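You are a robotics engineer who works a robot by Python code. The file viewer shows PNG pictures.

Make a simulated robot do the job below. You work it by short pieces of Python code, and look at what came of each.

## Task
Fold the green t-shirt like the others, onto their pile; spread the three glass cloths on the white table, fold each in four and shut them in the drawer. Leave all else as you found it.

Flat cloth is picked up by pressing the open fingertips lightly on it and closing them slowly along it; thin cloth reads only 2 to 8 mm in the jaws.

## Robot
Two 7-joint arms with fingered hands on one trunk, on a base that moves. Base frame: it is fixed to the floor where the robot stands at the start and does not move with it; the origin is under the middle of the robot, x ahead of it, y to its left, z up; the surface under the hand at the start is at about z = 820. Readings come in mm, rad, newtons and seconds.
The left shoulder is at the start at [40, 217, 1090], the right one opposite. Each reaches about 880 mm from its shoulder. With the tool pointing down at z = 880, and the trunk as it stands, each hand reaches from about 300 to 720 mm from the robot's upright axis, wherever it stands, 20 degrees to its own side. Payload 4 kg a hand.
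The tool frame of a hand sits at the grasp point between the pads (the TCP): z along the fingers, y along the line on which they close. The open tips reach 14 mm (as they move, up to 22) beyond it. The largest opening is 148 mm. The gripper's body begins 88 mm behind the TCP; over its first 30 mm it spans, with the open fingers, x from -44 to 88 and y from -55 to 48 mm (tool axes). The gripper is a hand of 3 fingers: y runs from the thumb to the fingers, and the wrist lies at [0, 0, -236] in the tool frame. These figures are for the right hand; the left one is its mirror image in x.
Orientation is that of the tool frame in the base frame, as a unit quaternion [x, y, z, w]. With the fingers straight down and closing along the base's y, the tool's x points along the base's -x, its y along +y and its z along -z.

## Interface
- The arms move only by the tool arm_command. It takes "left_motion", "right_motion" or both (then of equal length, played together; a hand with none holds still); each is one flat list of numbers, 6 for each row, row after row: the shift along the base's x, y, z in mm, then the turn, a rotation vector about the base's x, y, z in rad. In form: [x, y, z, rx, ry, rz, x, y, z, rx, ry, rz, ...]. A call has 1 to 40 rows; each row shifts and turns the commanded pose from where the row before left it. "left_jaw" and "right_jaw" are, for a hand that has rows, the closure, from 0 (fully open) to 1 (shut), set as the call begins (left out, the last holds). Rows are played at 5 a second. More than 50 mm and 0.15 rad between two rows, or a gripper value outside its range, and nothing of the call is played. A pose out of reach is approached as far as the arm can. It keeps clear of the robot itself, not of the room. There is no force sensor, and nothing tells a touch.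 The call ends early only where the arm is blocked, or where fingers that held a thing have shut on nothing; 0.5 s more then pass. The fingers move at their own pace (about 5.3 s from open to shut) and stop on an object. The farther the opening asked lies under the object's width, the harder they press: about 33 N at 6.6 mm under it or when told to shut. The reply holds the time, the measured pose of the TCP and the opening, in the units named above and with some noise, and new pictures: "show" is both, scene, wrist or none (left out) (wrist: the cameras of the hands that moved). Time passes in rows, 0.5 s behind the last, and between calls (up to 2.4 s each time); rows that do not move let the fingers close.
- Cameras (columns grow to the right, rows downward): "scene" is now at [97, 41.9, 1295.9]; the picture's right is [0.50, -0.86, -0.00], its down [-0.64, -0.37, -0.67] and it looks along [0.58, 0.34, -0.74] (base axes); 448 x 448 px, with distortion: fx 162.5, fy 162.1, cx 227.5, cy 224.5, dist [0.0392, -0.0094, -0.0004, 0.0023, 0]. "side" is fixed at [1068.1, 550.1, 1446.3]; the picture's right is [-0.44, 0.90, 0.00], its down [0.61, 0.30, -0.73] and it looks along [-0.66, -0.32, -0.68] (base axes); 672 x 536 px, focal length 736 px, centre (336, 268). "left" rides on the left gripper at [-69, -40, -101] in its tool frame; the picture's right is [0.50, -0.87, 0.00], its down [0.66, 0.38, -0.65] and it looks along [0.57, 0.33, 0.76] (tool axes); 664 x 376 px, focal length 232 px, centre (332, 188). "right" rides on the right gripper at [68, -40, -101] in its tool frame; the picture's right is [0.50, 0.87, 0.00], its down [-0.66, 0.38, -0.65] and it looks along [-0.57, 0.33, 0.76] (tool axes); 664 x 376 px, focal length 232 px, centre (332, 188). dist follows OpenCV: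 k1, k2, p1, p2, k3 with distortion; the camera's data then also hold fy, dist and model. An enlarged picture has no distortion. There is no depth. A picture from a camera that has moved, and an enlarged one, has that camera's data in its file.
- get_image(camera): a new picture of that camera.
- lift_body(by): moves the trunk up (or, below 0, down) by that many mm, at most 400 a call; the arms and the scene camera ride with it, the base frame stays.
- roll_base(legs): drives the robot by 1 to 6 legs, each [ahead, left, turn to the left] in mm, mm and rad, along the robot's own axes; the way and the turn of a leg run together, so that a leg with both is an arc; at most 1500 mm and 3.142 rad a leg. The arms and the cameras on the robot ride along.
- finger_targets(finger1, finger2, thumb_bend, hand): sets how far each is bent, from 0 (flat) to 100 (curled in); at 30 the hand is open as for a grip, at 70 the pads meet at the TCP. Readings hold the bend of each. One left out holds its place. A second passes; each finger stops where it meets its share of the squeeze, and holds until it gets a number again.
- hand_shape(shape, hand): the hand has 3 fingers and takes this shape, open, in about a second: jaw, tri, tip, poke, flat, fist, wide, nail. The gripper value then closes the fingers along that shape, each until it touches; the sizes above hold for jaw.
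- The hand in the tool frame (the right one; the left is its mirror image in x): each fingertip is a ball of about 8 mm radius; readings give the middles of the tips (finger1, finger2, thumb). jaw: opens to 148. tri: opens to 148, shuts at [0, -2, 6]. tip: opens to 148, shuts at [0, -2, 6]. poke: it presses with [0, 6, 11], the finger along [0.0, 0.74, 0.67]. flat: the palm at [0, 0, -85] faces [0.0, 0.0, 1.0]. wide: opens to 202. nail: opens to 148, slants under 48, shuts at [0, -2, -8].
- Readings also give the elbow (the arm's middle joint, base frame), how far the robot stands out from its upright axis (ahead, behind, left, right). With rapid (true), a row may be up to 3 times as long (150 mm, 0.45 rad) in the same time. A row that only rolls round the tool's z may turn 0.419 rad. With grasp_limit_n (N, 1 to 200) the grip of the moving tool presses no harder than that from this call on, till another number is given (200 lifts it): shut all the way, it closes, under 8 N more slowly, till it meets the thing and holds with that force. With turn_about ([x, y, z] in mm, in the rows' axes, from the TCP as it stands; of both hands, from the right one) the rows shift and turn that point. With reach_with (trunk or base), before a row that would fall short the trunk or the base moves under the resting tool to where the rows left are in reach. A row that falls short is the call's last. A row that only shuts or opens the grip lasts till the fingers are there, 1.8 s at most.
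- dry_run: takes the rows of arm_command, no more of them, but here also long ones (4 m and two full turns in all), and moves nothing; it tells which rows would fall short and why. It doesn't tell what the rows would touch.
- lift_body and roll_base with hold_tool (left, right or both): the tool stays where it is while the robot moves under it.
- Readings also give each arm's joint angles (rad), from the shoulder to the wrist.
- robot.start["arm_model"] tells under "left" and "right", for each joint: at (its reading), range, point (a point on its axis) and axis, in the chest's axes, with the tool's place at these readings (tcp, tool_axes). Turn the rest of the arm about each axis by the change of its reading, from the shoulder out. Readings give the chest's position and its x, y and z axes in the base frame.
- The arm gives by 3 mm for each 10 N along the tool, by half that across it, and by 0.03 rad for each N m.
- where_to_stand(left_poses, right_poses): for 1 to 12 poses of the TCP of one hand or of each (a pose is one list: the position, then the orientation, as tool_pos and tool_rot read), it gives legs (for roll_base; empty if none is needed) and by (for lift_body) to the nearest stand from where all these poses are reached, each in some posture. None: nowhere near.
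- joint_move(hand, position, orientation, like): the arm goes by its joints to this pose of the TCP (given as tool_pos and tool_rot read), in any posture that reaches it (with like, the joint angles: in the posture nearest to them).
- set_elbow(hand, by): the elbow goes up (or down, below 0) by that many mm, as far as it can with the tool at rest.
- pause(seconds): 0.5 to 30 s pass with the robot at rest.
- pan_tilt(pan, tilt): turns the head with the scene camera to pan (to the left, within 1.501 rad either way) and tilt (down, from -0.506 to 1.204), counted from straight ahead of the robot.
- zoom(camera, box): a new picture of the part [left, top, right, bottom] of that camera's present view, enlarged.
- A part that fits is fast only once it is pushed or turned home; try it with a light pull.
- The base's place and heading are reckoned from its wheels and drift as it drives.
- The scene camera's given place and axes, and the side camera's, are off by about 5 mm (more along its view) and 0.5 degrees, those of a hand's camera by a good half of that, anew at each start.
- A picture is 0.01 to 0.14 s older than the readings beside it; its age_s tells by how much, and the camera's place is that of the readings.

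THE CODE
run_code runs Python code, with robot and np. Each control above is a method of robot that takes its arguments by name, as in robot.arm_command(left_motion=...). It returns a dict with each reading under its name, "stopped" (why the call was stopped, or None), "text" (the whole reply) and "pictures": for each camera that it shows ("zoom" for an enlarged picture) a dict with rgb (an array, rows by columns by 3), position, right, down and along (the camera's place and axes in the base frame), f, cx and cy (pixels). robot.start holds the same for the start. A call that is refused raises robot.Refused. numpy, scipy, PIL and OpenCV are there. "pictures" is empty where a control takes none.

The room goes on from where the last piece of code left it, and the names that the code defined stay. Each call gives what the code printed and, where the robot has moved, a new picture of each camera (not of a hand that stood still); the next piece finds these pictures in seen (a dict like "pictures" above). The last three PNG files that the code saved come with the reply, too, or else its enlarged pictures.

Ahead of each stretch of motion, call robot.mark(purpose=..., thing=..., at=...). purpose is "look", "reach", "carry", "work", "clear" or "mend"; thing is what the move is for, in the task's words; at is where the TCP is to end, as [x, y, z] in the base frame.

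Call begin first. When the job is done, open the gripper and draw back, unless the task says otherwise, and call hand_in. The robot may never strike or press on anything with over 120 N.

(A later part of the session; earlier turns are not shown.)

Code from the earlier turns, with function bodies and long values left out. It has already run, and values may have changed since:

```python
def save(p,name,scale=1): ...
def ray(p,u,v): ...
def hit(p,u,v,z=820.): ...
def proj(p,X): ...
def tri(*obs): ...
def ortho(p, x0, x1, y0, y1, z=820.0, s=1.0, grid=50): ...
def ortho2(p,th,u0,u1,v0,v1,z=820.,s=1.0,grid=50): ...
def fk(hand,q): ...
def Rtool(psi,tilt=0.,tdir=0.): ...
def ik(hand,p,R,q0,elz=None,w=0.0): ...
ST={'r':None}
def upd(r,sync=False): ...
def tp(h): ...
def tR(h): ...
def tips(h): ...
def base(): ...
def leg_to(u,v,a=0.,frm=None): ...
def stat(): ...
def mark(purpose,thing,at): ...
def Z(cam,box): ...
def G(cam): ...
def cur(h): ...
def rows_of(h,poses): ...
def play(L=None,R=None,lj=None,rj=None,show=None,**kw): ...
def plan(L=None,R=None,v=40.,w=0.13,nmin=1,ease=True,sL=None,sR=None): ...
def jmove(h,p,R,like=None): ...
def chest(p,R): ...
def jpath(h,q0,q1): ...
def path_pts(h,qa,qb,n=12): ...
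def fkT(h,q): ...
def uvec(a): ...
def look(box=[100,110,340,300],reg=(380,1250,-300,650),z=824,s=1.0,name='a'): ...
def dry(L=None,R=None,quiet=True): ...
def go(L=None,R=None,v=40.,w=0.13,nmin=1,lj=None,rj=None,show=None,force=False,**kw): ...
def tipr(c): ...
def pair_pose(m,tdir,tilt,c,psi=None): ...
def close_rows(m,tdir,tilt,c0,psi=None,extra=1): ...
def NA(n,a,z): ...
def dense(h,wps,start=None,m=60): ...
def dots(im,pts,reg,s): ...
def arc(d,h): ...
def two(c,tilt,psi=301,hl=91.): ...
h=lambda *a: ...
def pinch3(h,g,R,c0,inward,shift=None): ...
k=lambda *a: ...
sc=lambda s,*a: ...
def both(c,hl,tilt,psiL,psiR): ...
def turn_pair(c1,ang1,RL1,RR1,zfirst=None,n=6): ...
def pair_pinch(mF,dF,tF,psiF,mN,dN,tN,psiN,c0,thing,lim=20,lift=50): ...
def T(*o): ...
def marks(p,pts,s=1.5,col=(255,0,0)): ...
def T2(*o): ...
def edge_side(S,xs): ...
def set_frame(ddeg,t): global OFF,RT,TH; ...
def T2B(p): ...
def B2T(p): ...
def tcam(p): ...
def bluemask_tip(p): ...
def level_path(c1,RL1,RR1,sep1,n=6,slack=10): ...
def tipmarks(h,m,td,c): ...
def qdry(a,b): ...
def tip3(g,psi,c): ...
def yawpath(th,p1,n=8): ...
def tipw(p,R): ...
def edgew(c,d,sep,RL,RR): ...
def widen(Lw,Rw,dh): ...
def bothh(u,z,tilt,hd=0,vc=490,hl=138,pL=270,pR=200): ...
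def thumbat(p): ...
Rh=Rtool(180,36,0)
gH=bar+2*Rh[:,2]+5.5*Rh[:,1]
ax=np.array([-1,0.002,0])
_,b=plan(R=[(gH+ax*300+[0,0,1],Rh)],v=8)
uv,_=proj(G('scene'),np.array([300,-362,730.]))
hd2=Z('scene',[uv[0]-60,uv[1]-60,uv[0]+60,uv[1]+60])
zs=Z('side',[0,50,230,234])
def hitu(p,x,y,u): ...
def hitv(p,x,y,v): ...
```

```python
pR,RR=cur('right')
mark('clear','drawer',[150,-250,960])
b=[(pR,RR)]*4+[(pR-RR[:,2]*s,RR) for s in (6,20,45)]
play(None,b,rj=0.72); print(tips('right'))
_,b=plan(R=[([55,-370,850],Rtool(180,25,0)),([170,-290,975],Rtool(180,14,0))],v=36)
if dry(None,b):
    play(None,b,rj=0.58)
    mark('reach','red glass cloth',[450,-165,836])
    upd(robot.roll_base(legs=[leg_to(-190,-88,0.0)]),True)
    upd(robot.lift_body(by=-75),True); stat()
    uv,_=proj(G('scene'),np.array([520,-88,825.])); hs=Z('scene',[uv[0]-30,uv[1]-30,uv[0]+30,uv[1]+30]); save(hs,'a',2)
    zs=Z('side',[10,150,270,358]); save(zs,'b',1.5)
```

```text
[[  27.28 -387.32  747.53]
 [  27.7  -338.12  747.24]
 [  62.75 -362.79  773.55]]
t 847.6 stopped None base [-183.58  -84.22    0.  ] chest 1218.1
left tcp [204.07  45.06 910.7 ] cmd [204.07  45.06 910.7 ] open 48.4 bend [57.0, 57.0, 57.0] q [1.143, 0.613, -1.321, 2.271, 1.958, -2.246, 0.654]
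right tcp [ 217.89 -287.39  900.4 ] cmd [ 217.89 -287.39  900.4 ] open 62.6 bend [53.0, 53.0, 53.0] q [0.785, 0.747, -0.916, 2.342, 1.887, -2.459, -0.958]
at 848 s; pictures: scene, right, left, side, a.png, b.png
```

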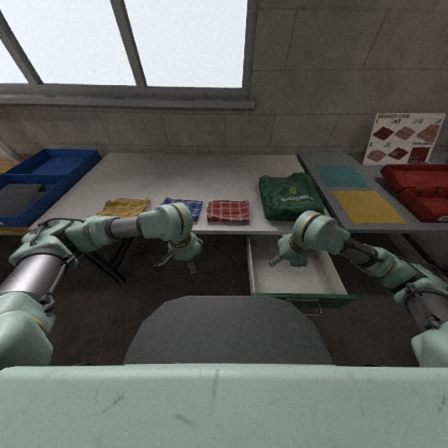

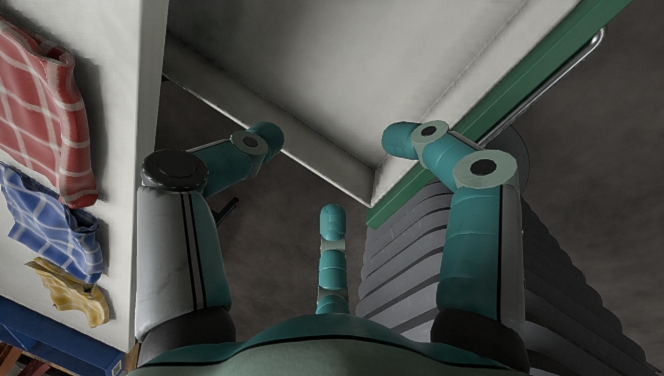

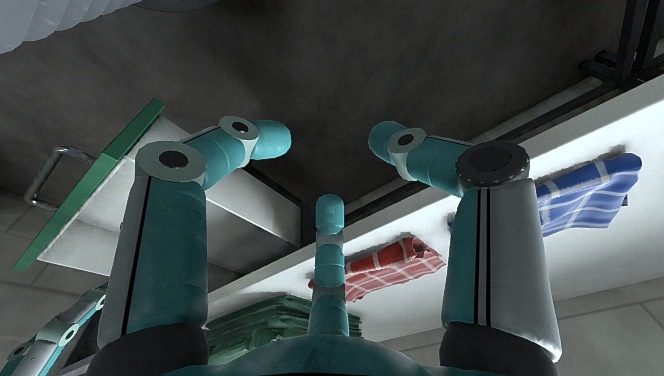

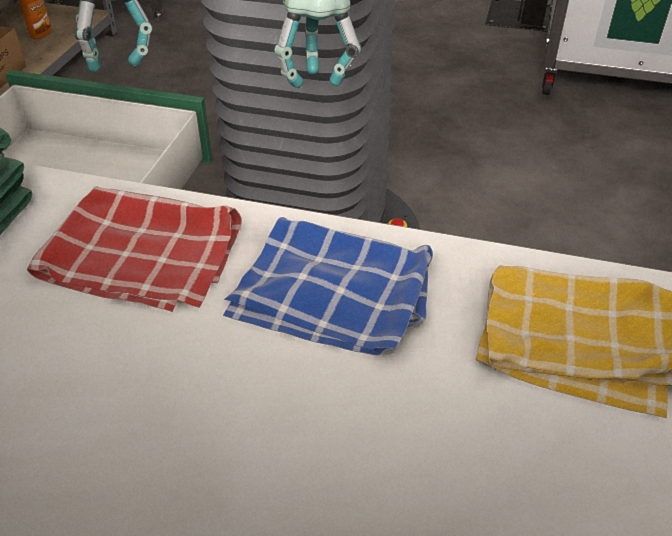

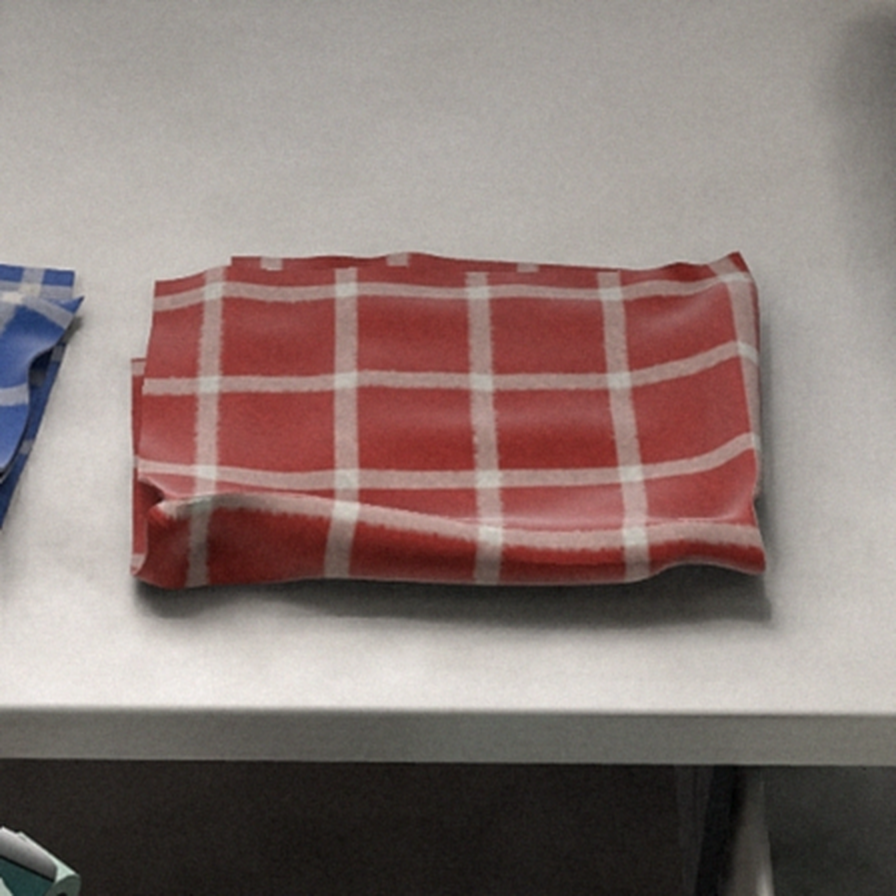

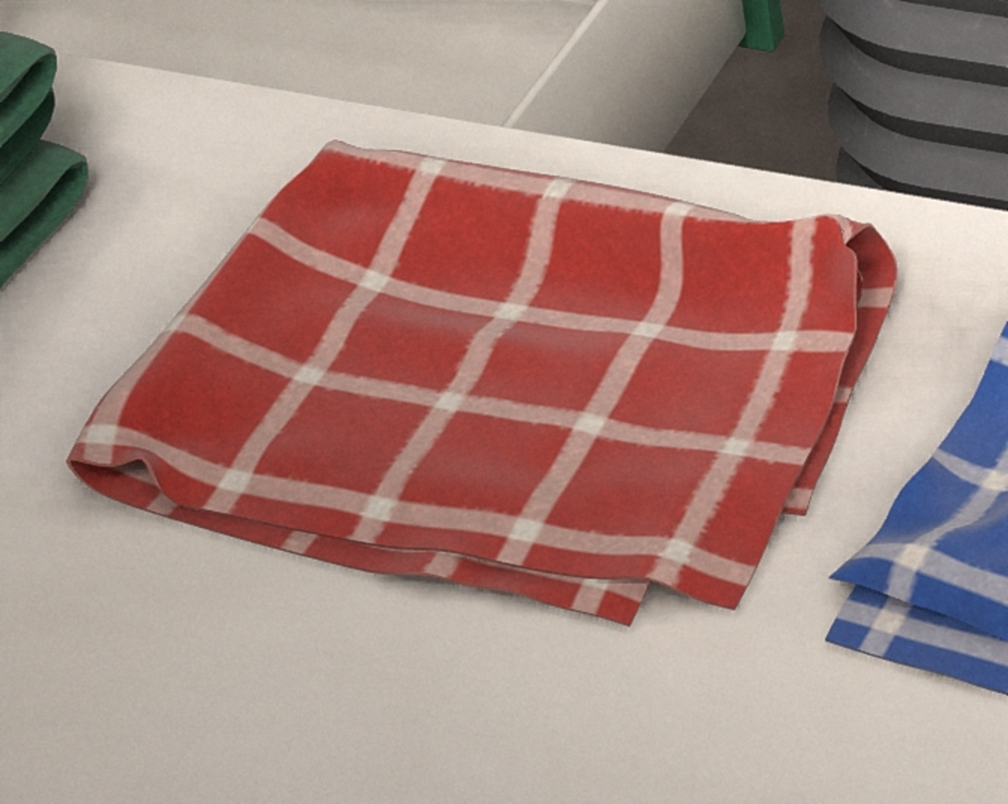

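```python
def Redge(side,ft=1.5,st=2.0):
    # forward lean ft, wrists leaning outward by st
    d=np.array([ft,-st if side=='L' else st]); return Rtool(180,np.linalg.norm(d),np.degrees(np.arctan2(d[1],d[0])))
RLe,RRe=Redge('L'),Redge('R')
a,b=plan(L=[([330,10,925],Rtool(215,8,350)),([452,-24,895],RLe)],R=[([330,-215,925],Rtool(180,8,10)),([450,-168,895],RRe)],v=36)
if dry(a+[(np.array([458,-24,836.]),RLe)],b+[(np.array([455,-168,836.]),RRe)]):
    mark('reach','red glass cloth',[455,-24,836])
    play(a,b,lj=0.47,rj=0.55); stat()
    pl=G('left'); pr=G('right'); save(pl,'a',1.5); save(pr,'b',1.5)
```

```text
t 851.5 stopped None base [-183.58  -84.22    0.  ] chest 1218.0
left tcp [452.27 -24.75 893.9 ] cmd [452. -24. 895.] open 77.8 bend [49.0, 49.0, 49.0] q [1.162, 0.003, -0.77, 0.84, 1.496, -2.185, -1.815]
right tcp [ 450.85 -166.93  894.5 ] cmd [ 450. -168.  895.] open 66.4 bend [52.0, 52.0, 52.0] q [1.147, 0.068, -0.785, 0.913, 1.55, -2.21, -1.792]
at 852 s; pictures: scene, right, left, side, a.png, b.png
```

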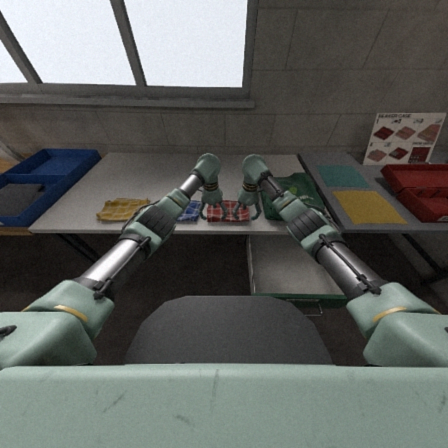

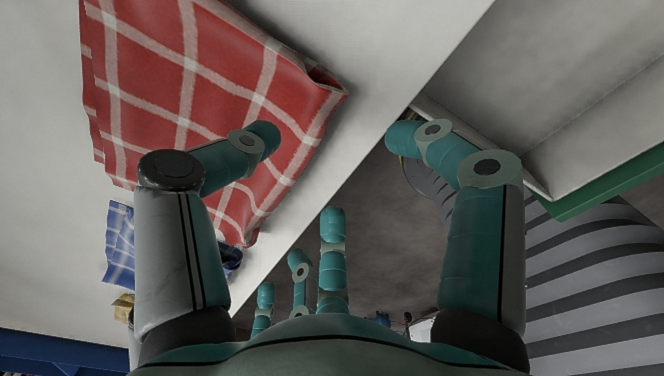

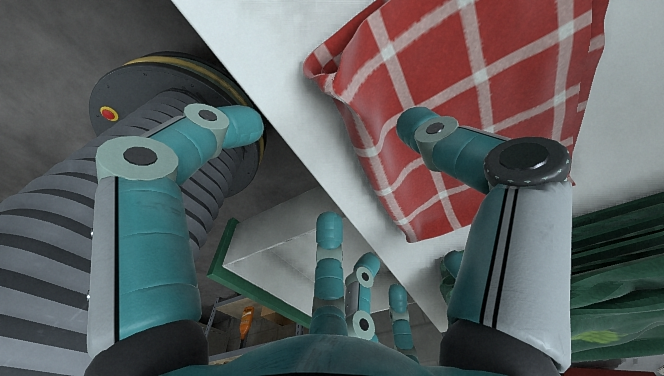

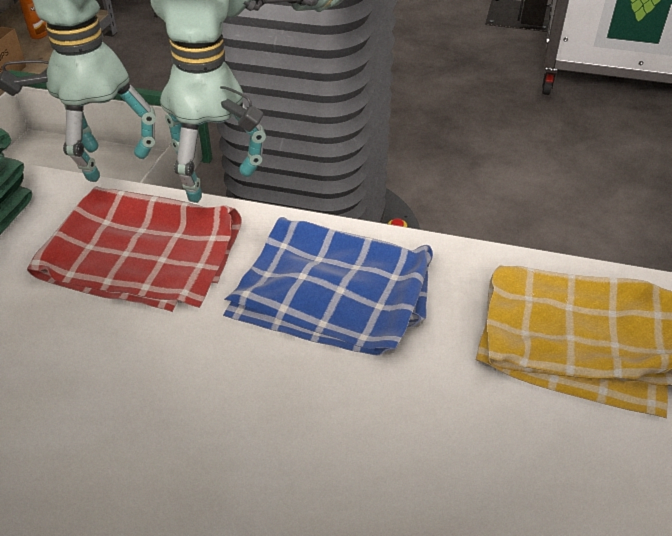

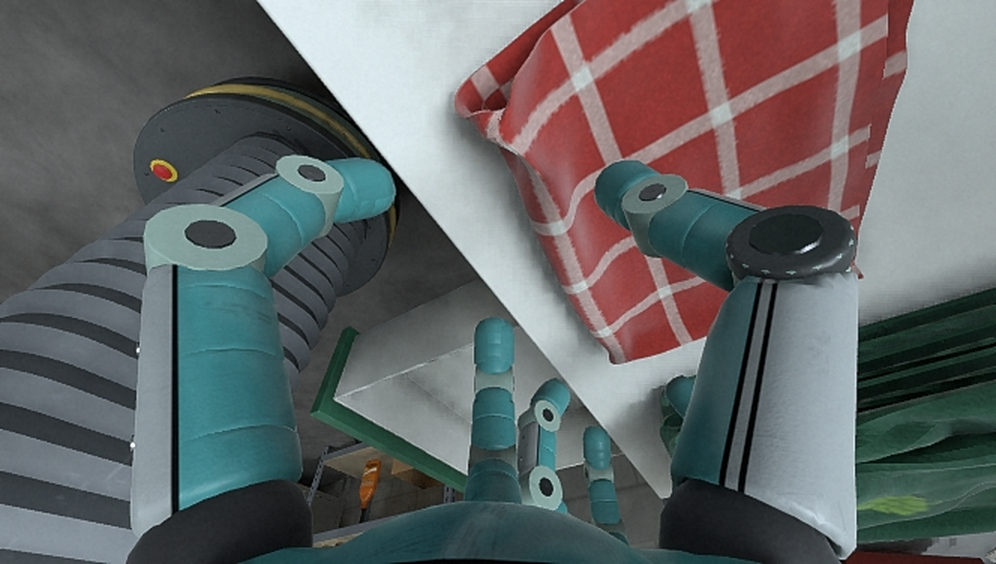

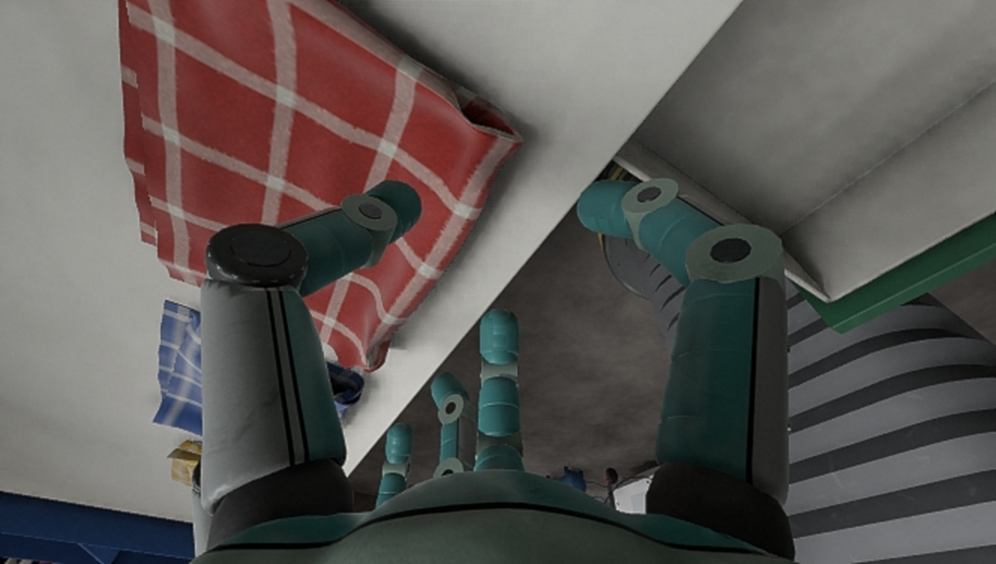

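```python
for n,q,r in [('mid-stripe/1',(512,140),None),('mid/2',(548,230),(425,270)),('mid/3',(577,290),(462,210)),('corner R',(612,363),(520,140))]:
    if r: print(n,T2((pl,1.5,*q),(pr,1.5,*r)))
for n,q,r in [('top 1',(202,503),(512,140)),('top 2',(344,512),(548,230)),('top3',(489,535),(577,290)),('top4',(636,540),(598,333)),('row2/1',(206,473),(580,78)),('row2/2',(346,482),(612,165)),('cornerL',(133,572),(456,105))]:
    print(n,T2((hs,2,*q),(pl,1.5,*r)))
for n,q,r in [('top 4',(636,540),(462,210)),('top3',(489,535),(425,270)),('row2/4',(630,472),(385,148)),('cornerR',(764,572),(520,140))]:
    print(n,T2((hs,2,*q),(pr,1.5,*r)))
print(hit(pl,345/1.5,108/1.5,821),hit(pr,660/1.5,100/1.5,821))
save(Z('left',[280,0,420,130]),'a',1.5)
```

```text
mid/2 (array([461. , -77. , 811.1]), [0.3, 0.3])
mid/3 (array([ 459. , -133.8,  812.9]), [0.7, 0.7])
corner R (array([ 457.5, -193.9,  840.2]), [0.1, 0.1])
top 1 (array([472.4,  -5. , 846.3]), [0.8, 0.8])
top 2 (array([466.9, -52.5, 848. ]), [0.4, 0.4])
top3 (array([ 462.6, -101.4,  843.8]), [1.5, 1.5])
top4 (array([ 460.4, -148.9,  843. ]), [0.7, 0.7])
row2/1 (array([507.6,  -3.3, 825.2]), [0.1, 0.1])
row2/2 (array([508.3, -51.5, 820.1]), [0.0, 0.0])
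cornerL (array([456.4,  16.5, 830.9]), [0.6, 0.6])
top 4 (array([ 463.7, -148.9,  838.7]), [0.0, 0.0])
top3 (array([ 465.1, -100.9,  838.7]), [0.6, 0.6])
row2/4 (array([ 509.8, -150.6,  823.1]), [0.6, 0.6])
cornerR (array([ 455.8, -191.3,  831.6]), [0.1, 0.1])
[410.44  38.64 821.  ] [ 409.54 -234.99  821.  ]
at 852 s; pictures: a.png
```

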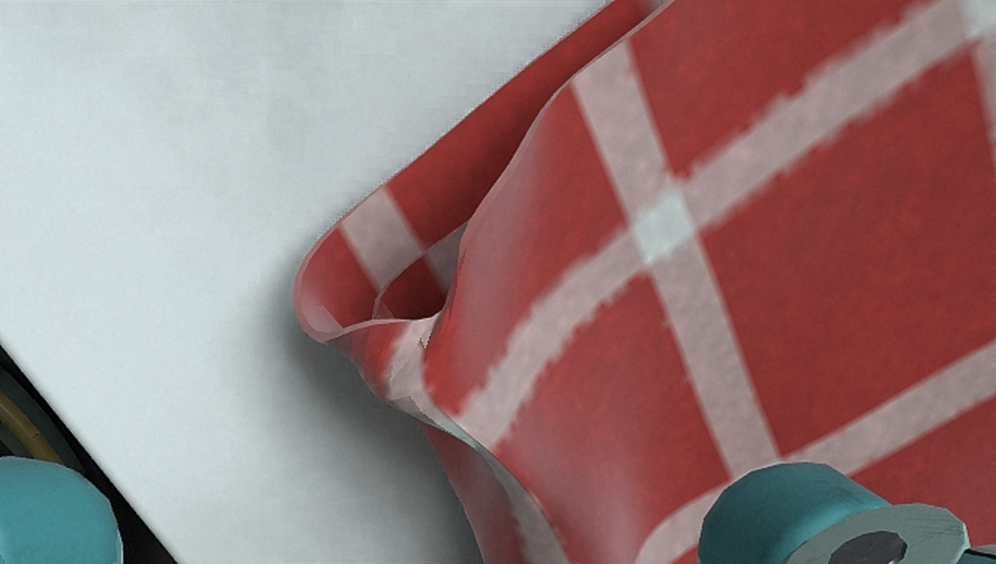

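```python
RLe,RRe=Redge('L',0.2,1.5),Redge('R',0.2,1.5)
gL=np.array([453,-20,836.0]); gR=np.array([447,-170,836.0])
a,b=plan(L=[(gL+[0,0,14],RLe)],R=[(gR+[0,0,14],RRe)],v=18)
a+=[(gL+[0,0,z],RLe) for z in (8,5)]; b+=[(gR+[0,0,z],RRe) for z in (8,5)]
if dry(a+[(gL,RLe)],b+[(gR,RRe)]):
    play(a,b); print(tp('left')-cur('left')[0],tp('right')-cur('right')[0])
    play([(gL+[0,0,z],RLe) for z in (2,0)],[(gR+[0,0,z],RRe) for z in (2,0)]); print(tp('left')-cur('left')[0],tp('right')-cur('right')[0]); print(tips('left'),tips('right'))
    save(Z('left',[190,40,480,260]),'a',1.5); save(Z('right',[190,40,480,260]),'b',1.5)
```

```text
[-0.01  0.1  -0.3 ] [ 1.13  0.79 -0.5 ]
[-0.06 -0.2   0.8 ] [0.57 1.09 1.2 ]
[[429.7   20.79 829.06]
 [428.85 -59.81 833.51]
 [499.48 -20.51 830.88]] [[ 426.11 -204.76  830.57]
 [ 427.14 -132.76  831.36]
 [ 488.63 -169.18  831.06]]
at 855 s; pictures: scene, right, left, side, a.png, b.png
```

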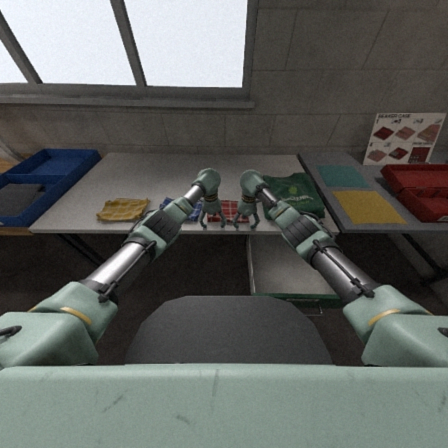

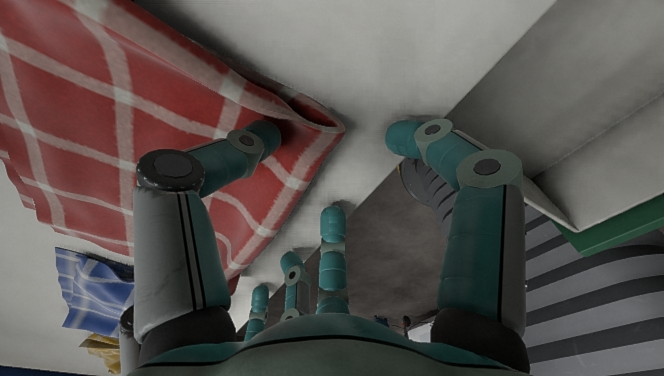

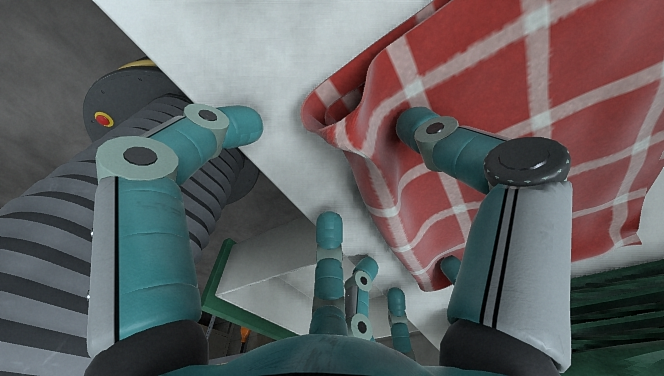

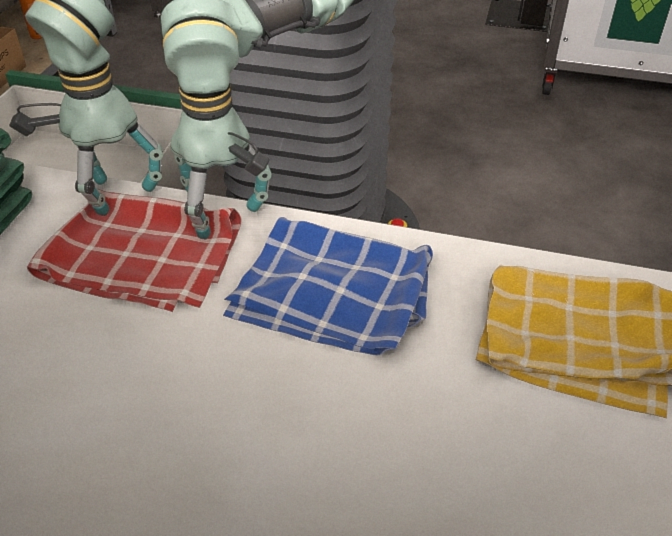

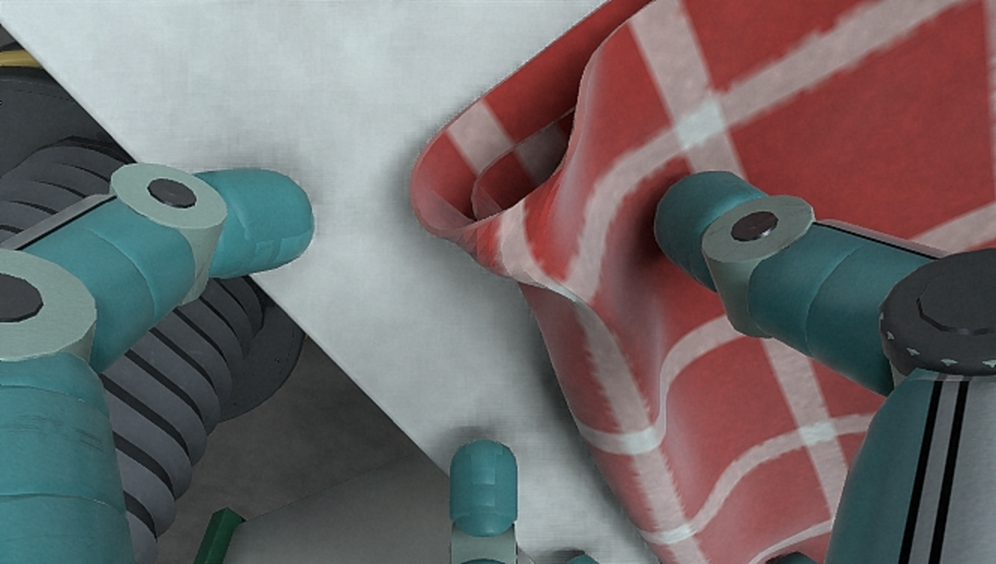

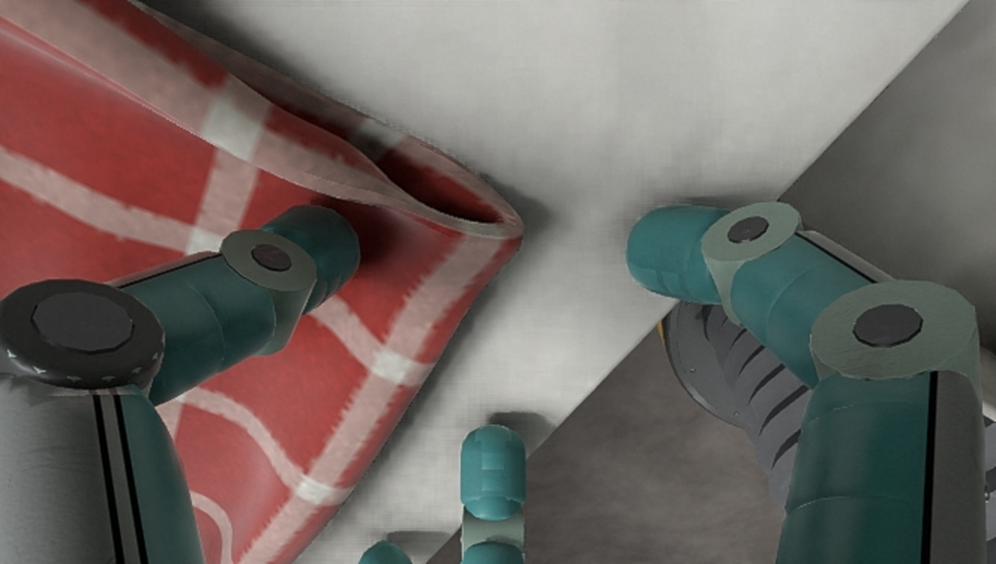

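```python
n=15
a=[(gL+np.array([10,0,0])*min(1,(i+1)/13)-[0,0,0.6],RLe) for i in range(n)]; b=[(gR+np.array([12,0,0])*min(1,(i+1)/12)-[0,0,0.3],RRe) for i in range(n)]
mark('work','red glass cloth (pinch fold)',a[-1][0])
play(a,b,lj=1,rj=1,grasp_limit_n=24); stat()
save(Z('left',[190,40,480,260]),'a',1.5); save(Z('right',[190,40,480,260]),'b',1.5); save(Z('side',[10,130,270,338]),'c',1.5)
```

```text
t 858.4 stopped None base [-183.59  -84.32    0.  ] chest 1218.0
left tcp [464.74 -21.8  837.8 ] cmd [463.  -20.  835.4] open 5.5 bend [71.0, 68.0, 66.0] q [1.199, -0.087, -0.805, 0.464, 1.316, -1.845, -2.152]
right tcp [ 459.96 -168.79  836.7 ] cmd [ 459.  -170.   835.7] open 10.4 bend [69.0, 72.0, 65.0] q [1.148, -0.005, -0.813, 0.628, 1.37, -1.932, -2.065]
at 859 s; pictures: scene, right, left, side, a.png, b.png, c.png
```

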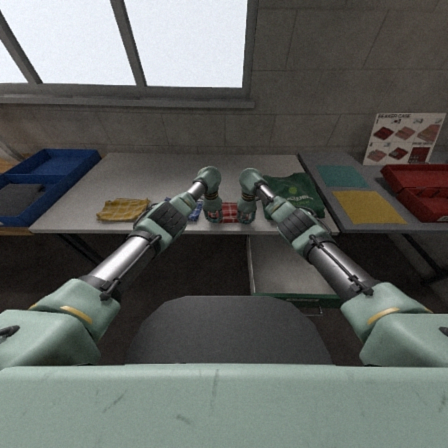

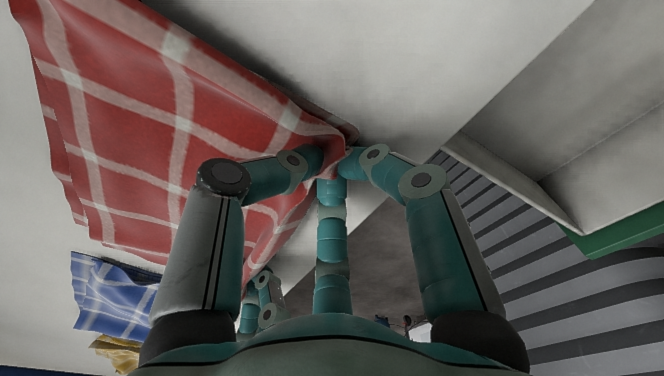

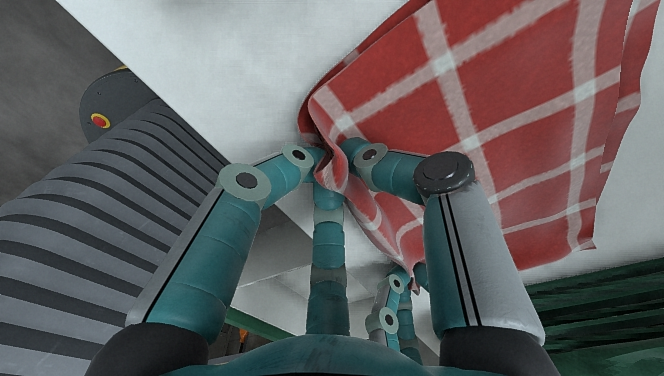

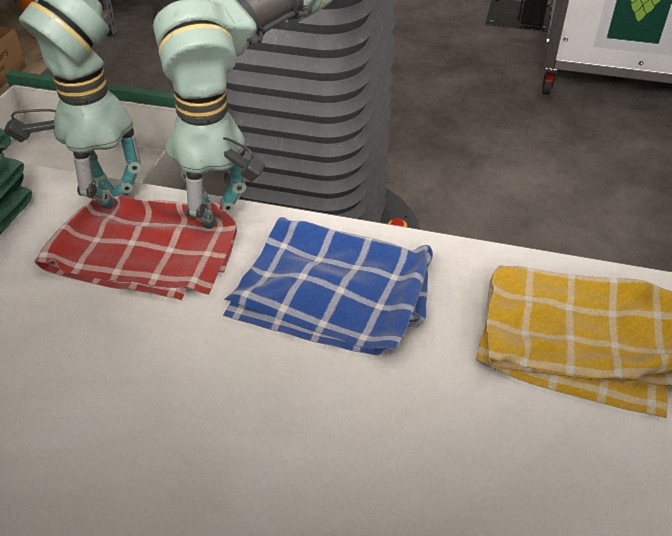

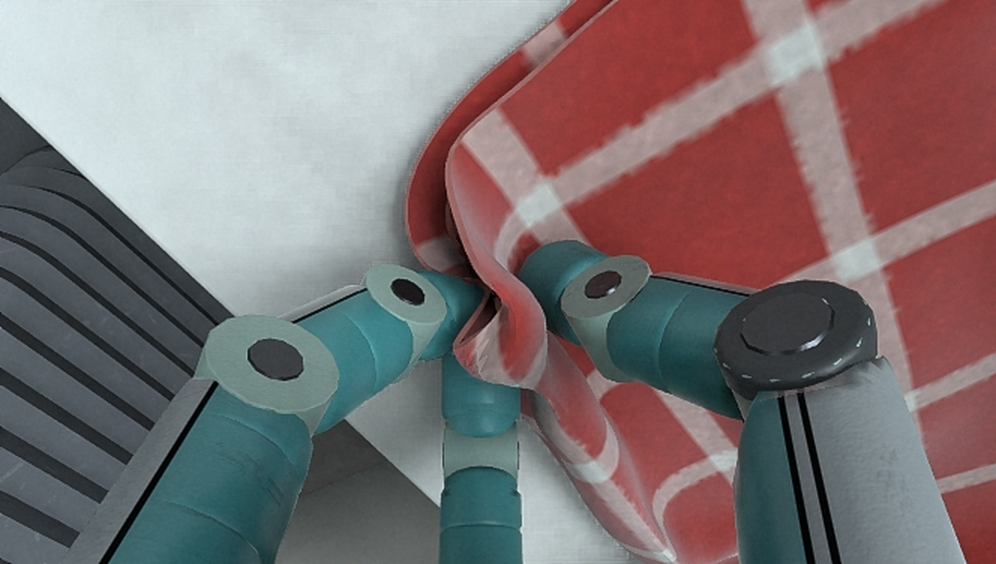

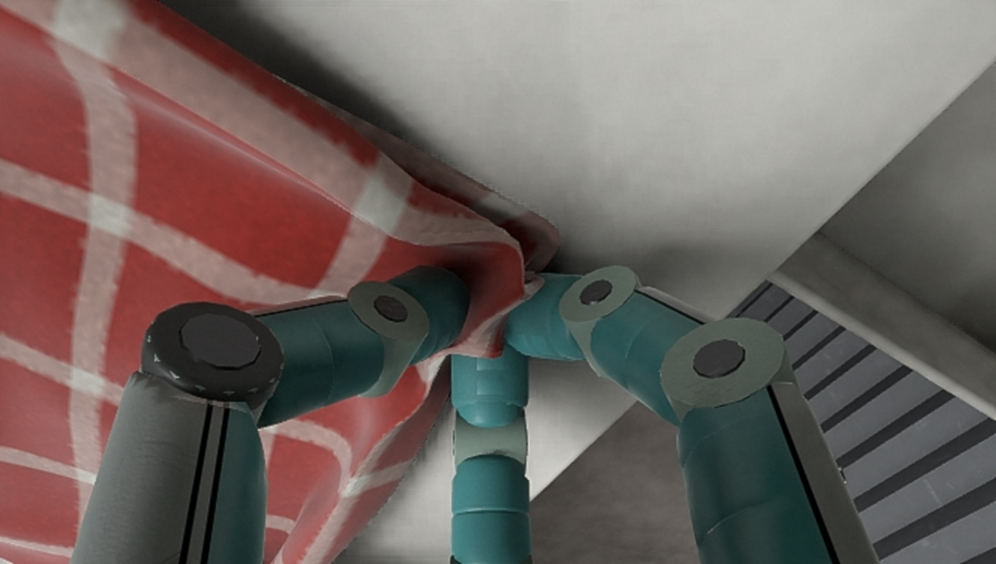

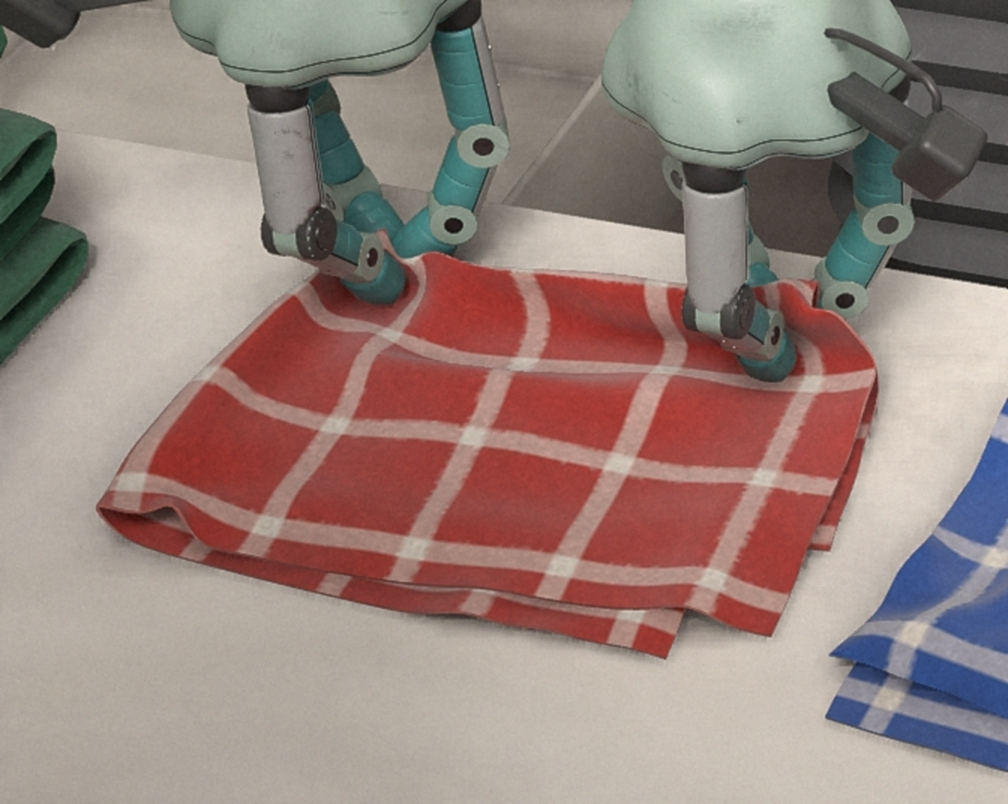

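```python
def hold2(u,vc,z,ft,hl,st=2.0):
    return tipw([u,vc+hl,z],Redge('L',ft,st)),tipw([u,vc-hl,z],Redge('R',ft,st))
W=[hold2(472,-95,890,8,76),hold2(490,-95,960,18,76),hold2(470,-105,1005,26,76,3)]
a,b=plan(L=[w[0] for w in W],R=[w[1] for w in W],v=22,w=0.1)
if dry(a,b):
    mark('carry','red glass cloth',[255,-365,700])
    play(a,b); stat()
    uv,_=proj(G('scene'),np.array([480,-105,930.])); hs=Z('scene',[uv[0]-40,uv[1]-40,uv[0]+40,uv[1]+40]); save(hs,'a',2)
    save(Z('side',[0,20,280,244]),'c',1.5); save(G('left'),'b',1.5)
```

```text
t 862.0 stopped None base [-183.58  -84.22    0.  ] chest 1218.0
left tcp [ 468.08  -29.58 1009.6 ] cmd [ 467.37  -28.7  1010.38] open 5.5 bend [72.0, 70.0, 66.0] q [1.152, 0.145, -0.789, 1.429, 1.435, -2.255, -1.538]
right tcp [ 467.33 -180.9  1009.9 ] cmd [ 467.37 -181.3  1010.38] open 9.8 bend [71.0, 72.0, 65.0] q [1.147, 0.246, -0.794, 1.491, 1.485, -2.241, -1.548]
at 862 s; pictures: scene, right, left, side, a.png, c.png, b.png
```

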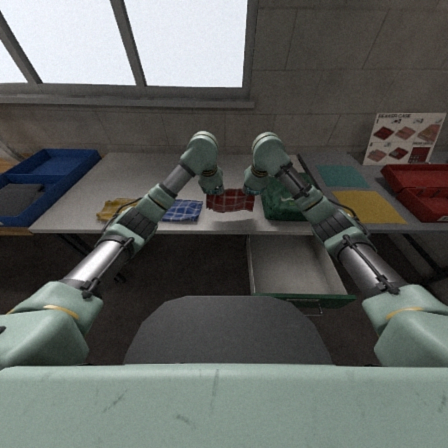

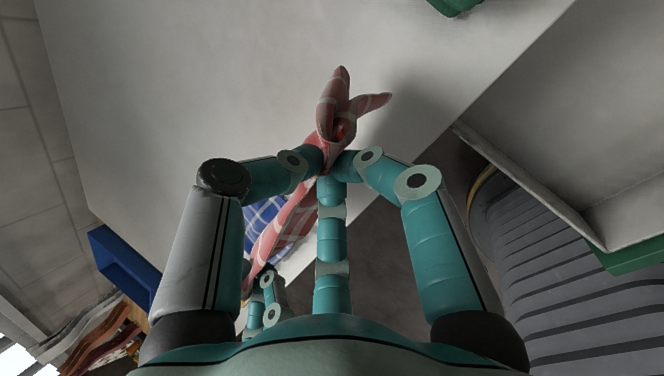

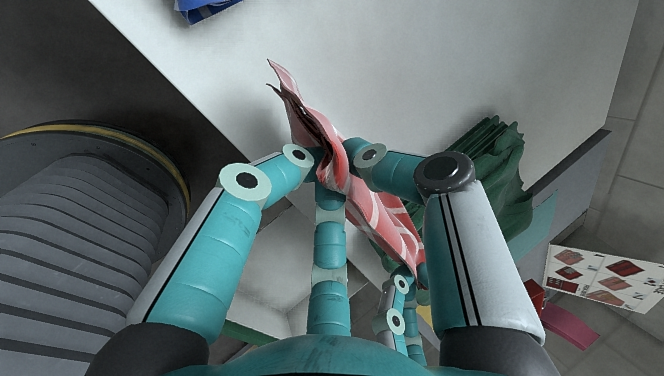

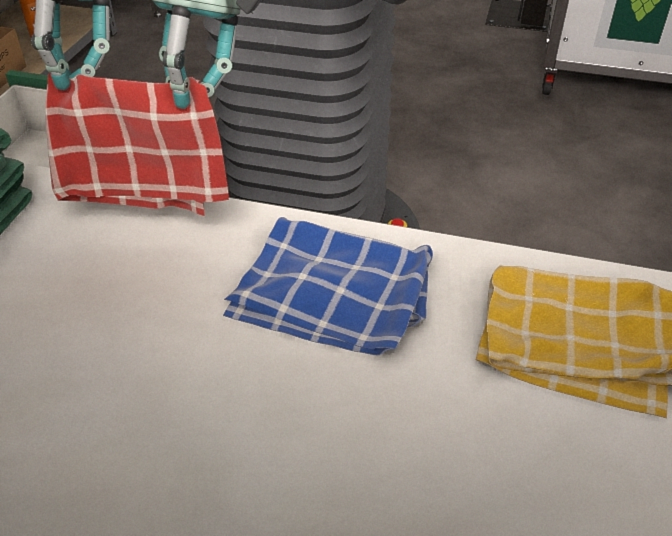

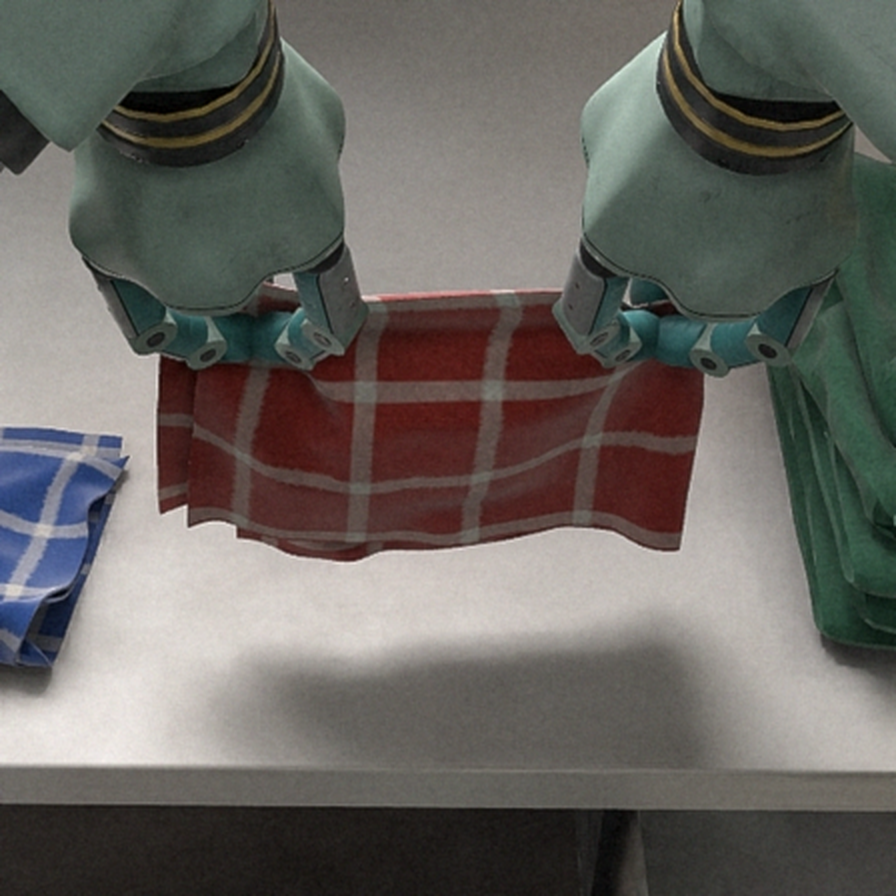

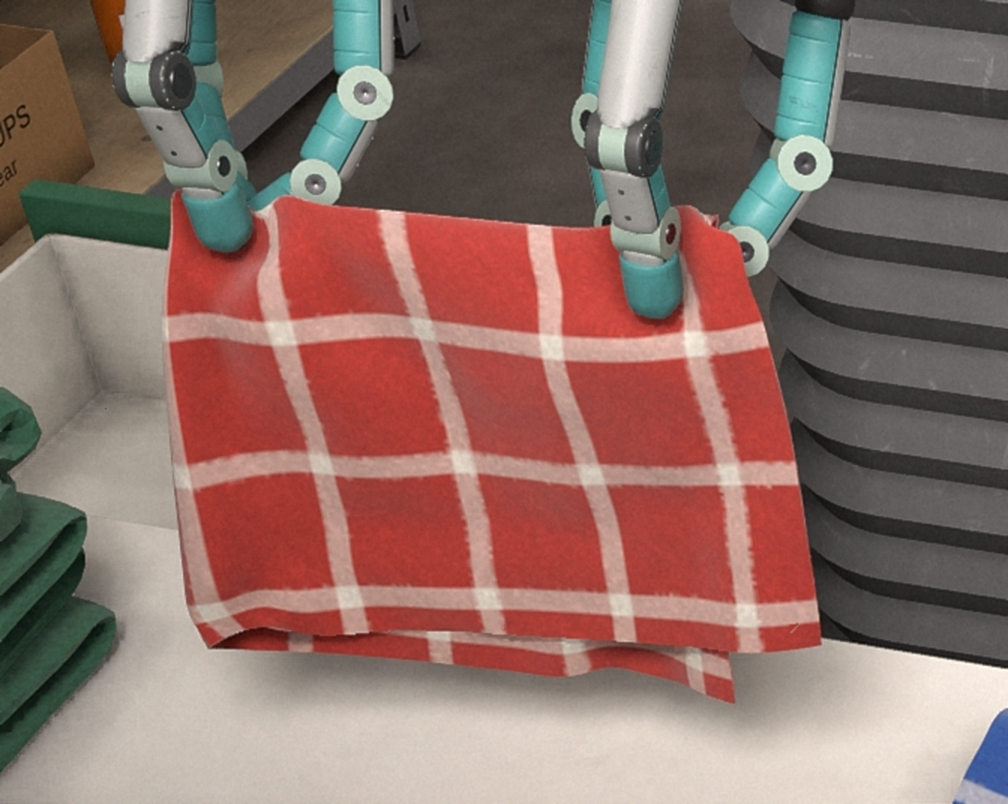

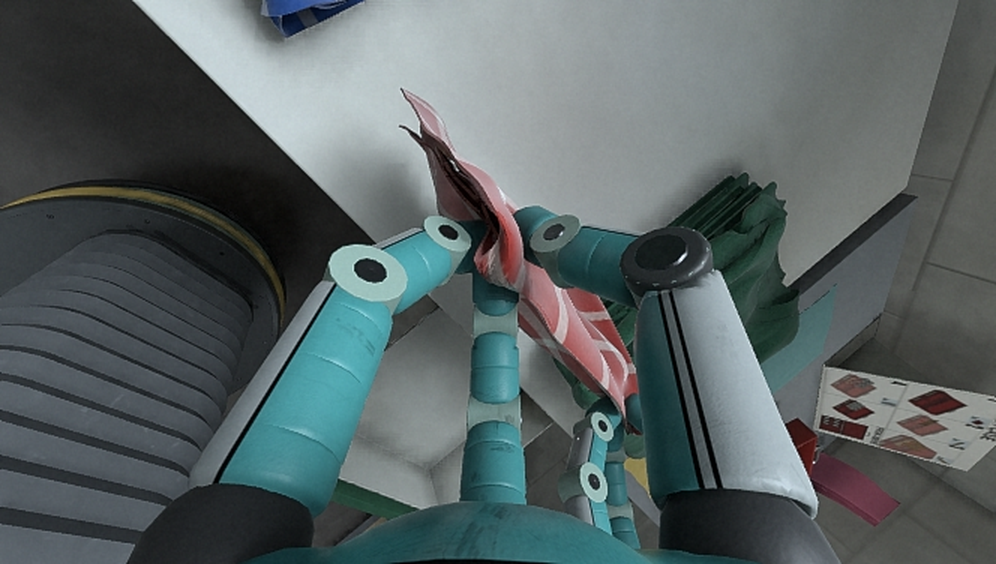

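```python
def hold3(u,vc,z,ft,hl,stL,stR):
    return tipw([u,vc+hl,z],Redge('L',ft,stL)),tipw([u,vc-hl,z],Redge('R',ft,stR))
hl=76
W1=[hold3(385,-200,1000,28,hl,4,2),hold3(350,-340,960,32,hl,6,0),hold3(362,-376,880,34,hl,6,0),hold3(366,-376,822,35,hl,6,0)]
W2=[hold3(364,-376,803,35,hl,6,0),hold3(325,-376,772,32,hl,6,0),hold3(287,-376,732,25,hl,6,0),hold3(262,-376,703,15,hl,5,0)]
a,b=plan(L=[w[0] for w in W1+W2],R=[w[1] for w in W1+W2],v=30,w=0.1); ok=dry(a,b); print(ok)
if ok:
    a,b=plan(L=[w[0] for w in W1],R=[w[1] for w in W1],v=30,w=0.1)
    play(a,b); stat(); print(ST['r']['left_elbow'],ST['r']['right_elbow'])
    uv,_=proj(G('scene'),np.array([330,-365,740.])); hs=Z('scene',[uv[0]-55,uv[1]-55,uv[0]+55,uv[1]+55]); save(hs,'a',2)
    save(G('right'),'c',1.5); save(G('left'),'b',1.5)
```

```text
dry: left hand would fall short: row 22 (row 22: the arm would meet the robot's body; short by 9.0 mm and 0.052 rad; the last pose is in reach with the trunk moved by -50.0 mm; with reach_with the robot looks for a place from which the rows are in reach)
left 
False
at 862 s; pictures: scene, side
```

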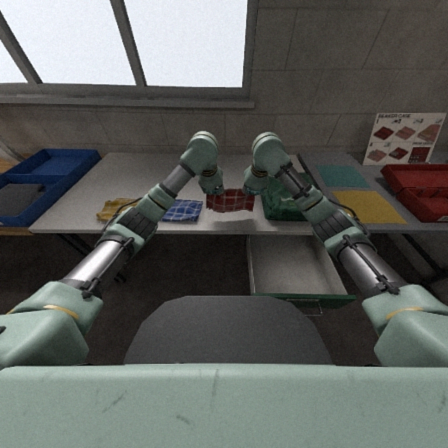

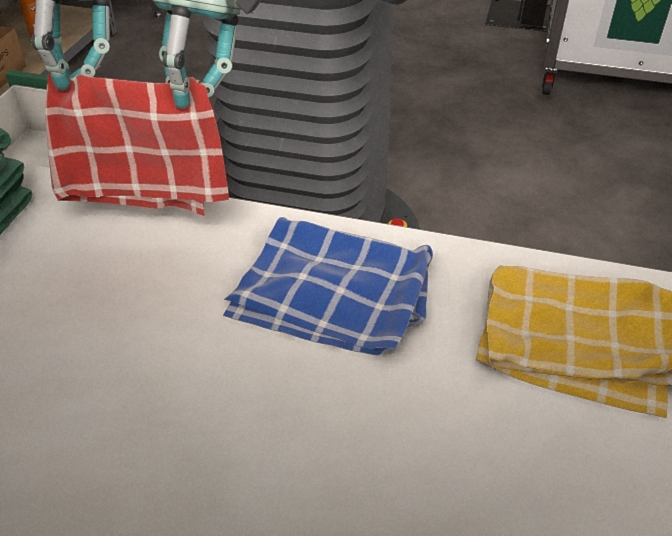

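```python
W1=[hold3(385,-200,1000,28,hl,4,2),hold3(352,-340,975,32,hl,6,0),hold3(355,-376,965,34,hl,6,0)]
a,b=plan(L=[w[0] for w in W1],R=[w[1] for w in W1],v=30,w=0.1)
if dry(a,b):
    play(a,b)
    upd(robot.lift_body(by=-85),True); stat()
    W1=[hold3(366,-376,824,35,hl,6,0)]
    a,b=plan(L=[w[0] for w in W1+W2],R=[w[1] for w in W1+W2],v=20,w=0.1); ok=dry(a,b); print(ok)
    if ok:
        go(L=[W1[0][0]],R=[W1[0][1]],v=20); stat(); print(ST['r']['left_elbow'],ST['r']['right_elbow'])
    uv,_=proj(G('scene'),np.array([330,-365,740.])); hs=Z('scene',[uv[0]-55,uv[1]-55,uv[0]+55,uv[1]+55]); save(hs,'a',2)
    save(G('right'),'c',1.5); save(G('left'),'b',1.5)
```

```text
t 867.7 stopped None base [-183.58  -84.22    0.  ] chest 1132.4
left tcp [ 351.58 -300.55  884.9 ] cmd [ 351.58 -300.55  884.9 ] open 5.6 bend [72.0, 70.0, 66.0] q [1.101, -0.342, -1.15, 1.319, 1.107, -2.135, -1.126]
right tcp [ 352.21 -450.89  885.6 ] cmd [ 352.21 -450.89  885.6 ] open 9.8 bend [71.0, 72.0, 65.0] q [0.585, 0.885, -0.33, 2.042, 1.466, -1.988, -1.923]
True
t 869.1 stopped None base [-183.58  -84.22    0.  ] chest 1132.7
left tcp [ 362.63 -299.39  828.7 ] cmd [ 362.56 -299.41  828.88] open 5.6 bend [72.0, 70.0, 66.0] q [1.049, -0.312, -1.251, 1.244, 0.958, -1.908, -1.218]
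right tcp [ 362.14 -452.18  828.  ] cmd [ 362.56 -452.    828.91] open 9.7 bend [71.0, 72.0, 65.0] q [0.452, 0.81, -0.291, 1.962, 1.262, -1.812, -2.094]
[131.0, 26.0, 973.0] [67.0, -546.0, 914.0]
at 869 s; pictures: scene, right, left, side, a.png, c.png, b.png
```

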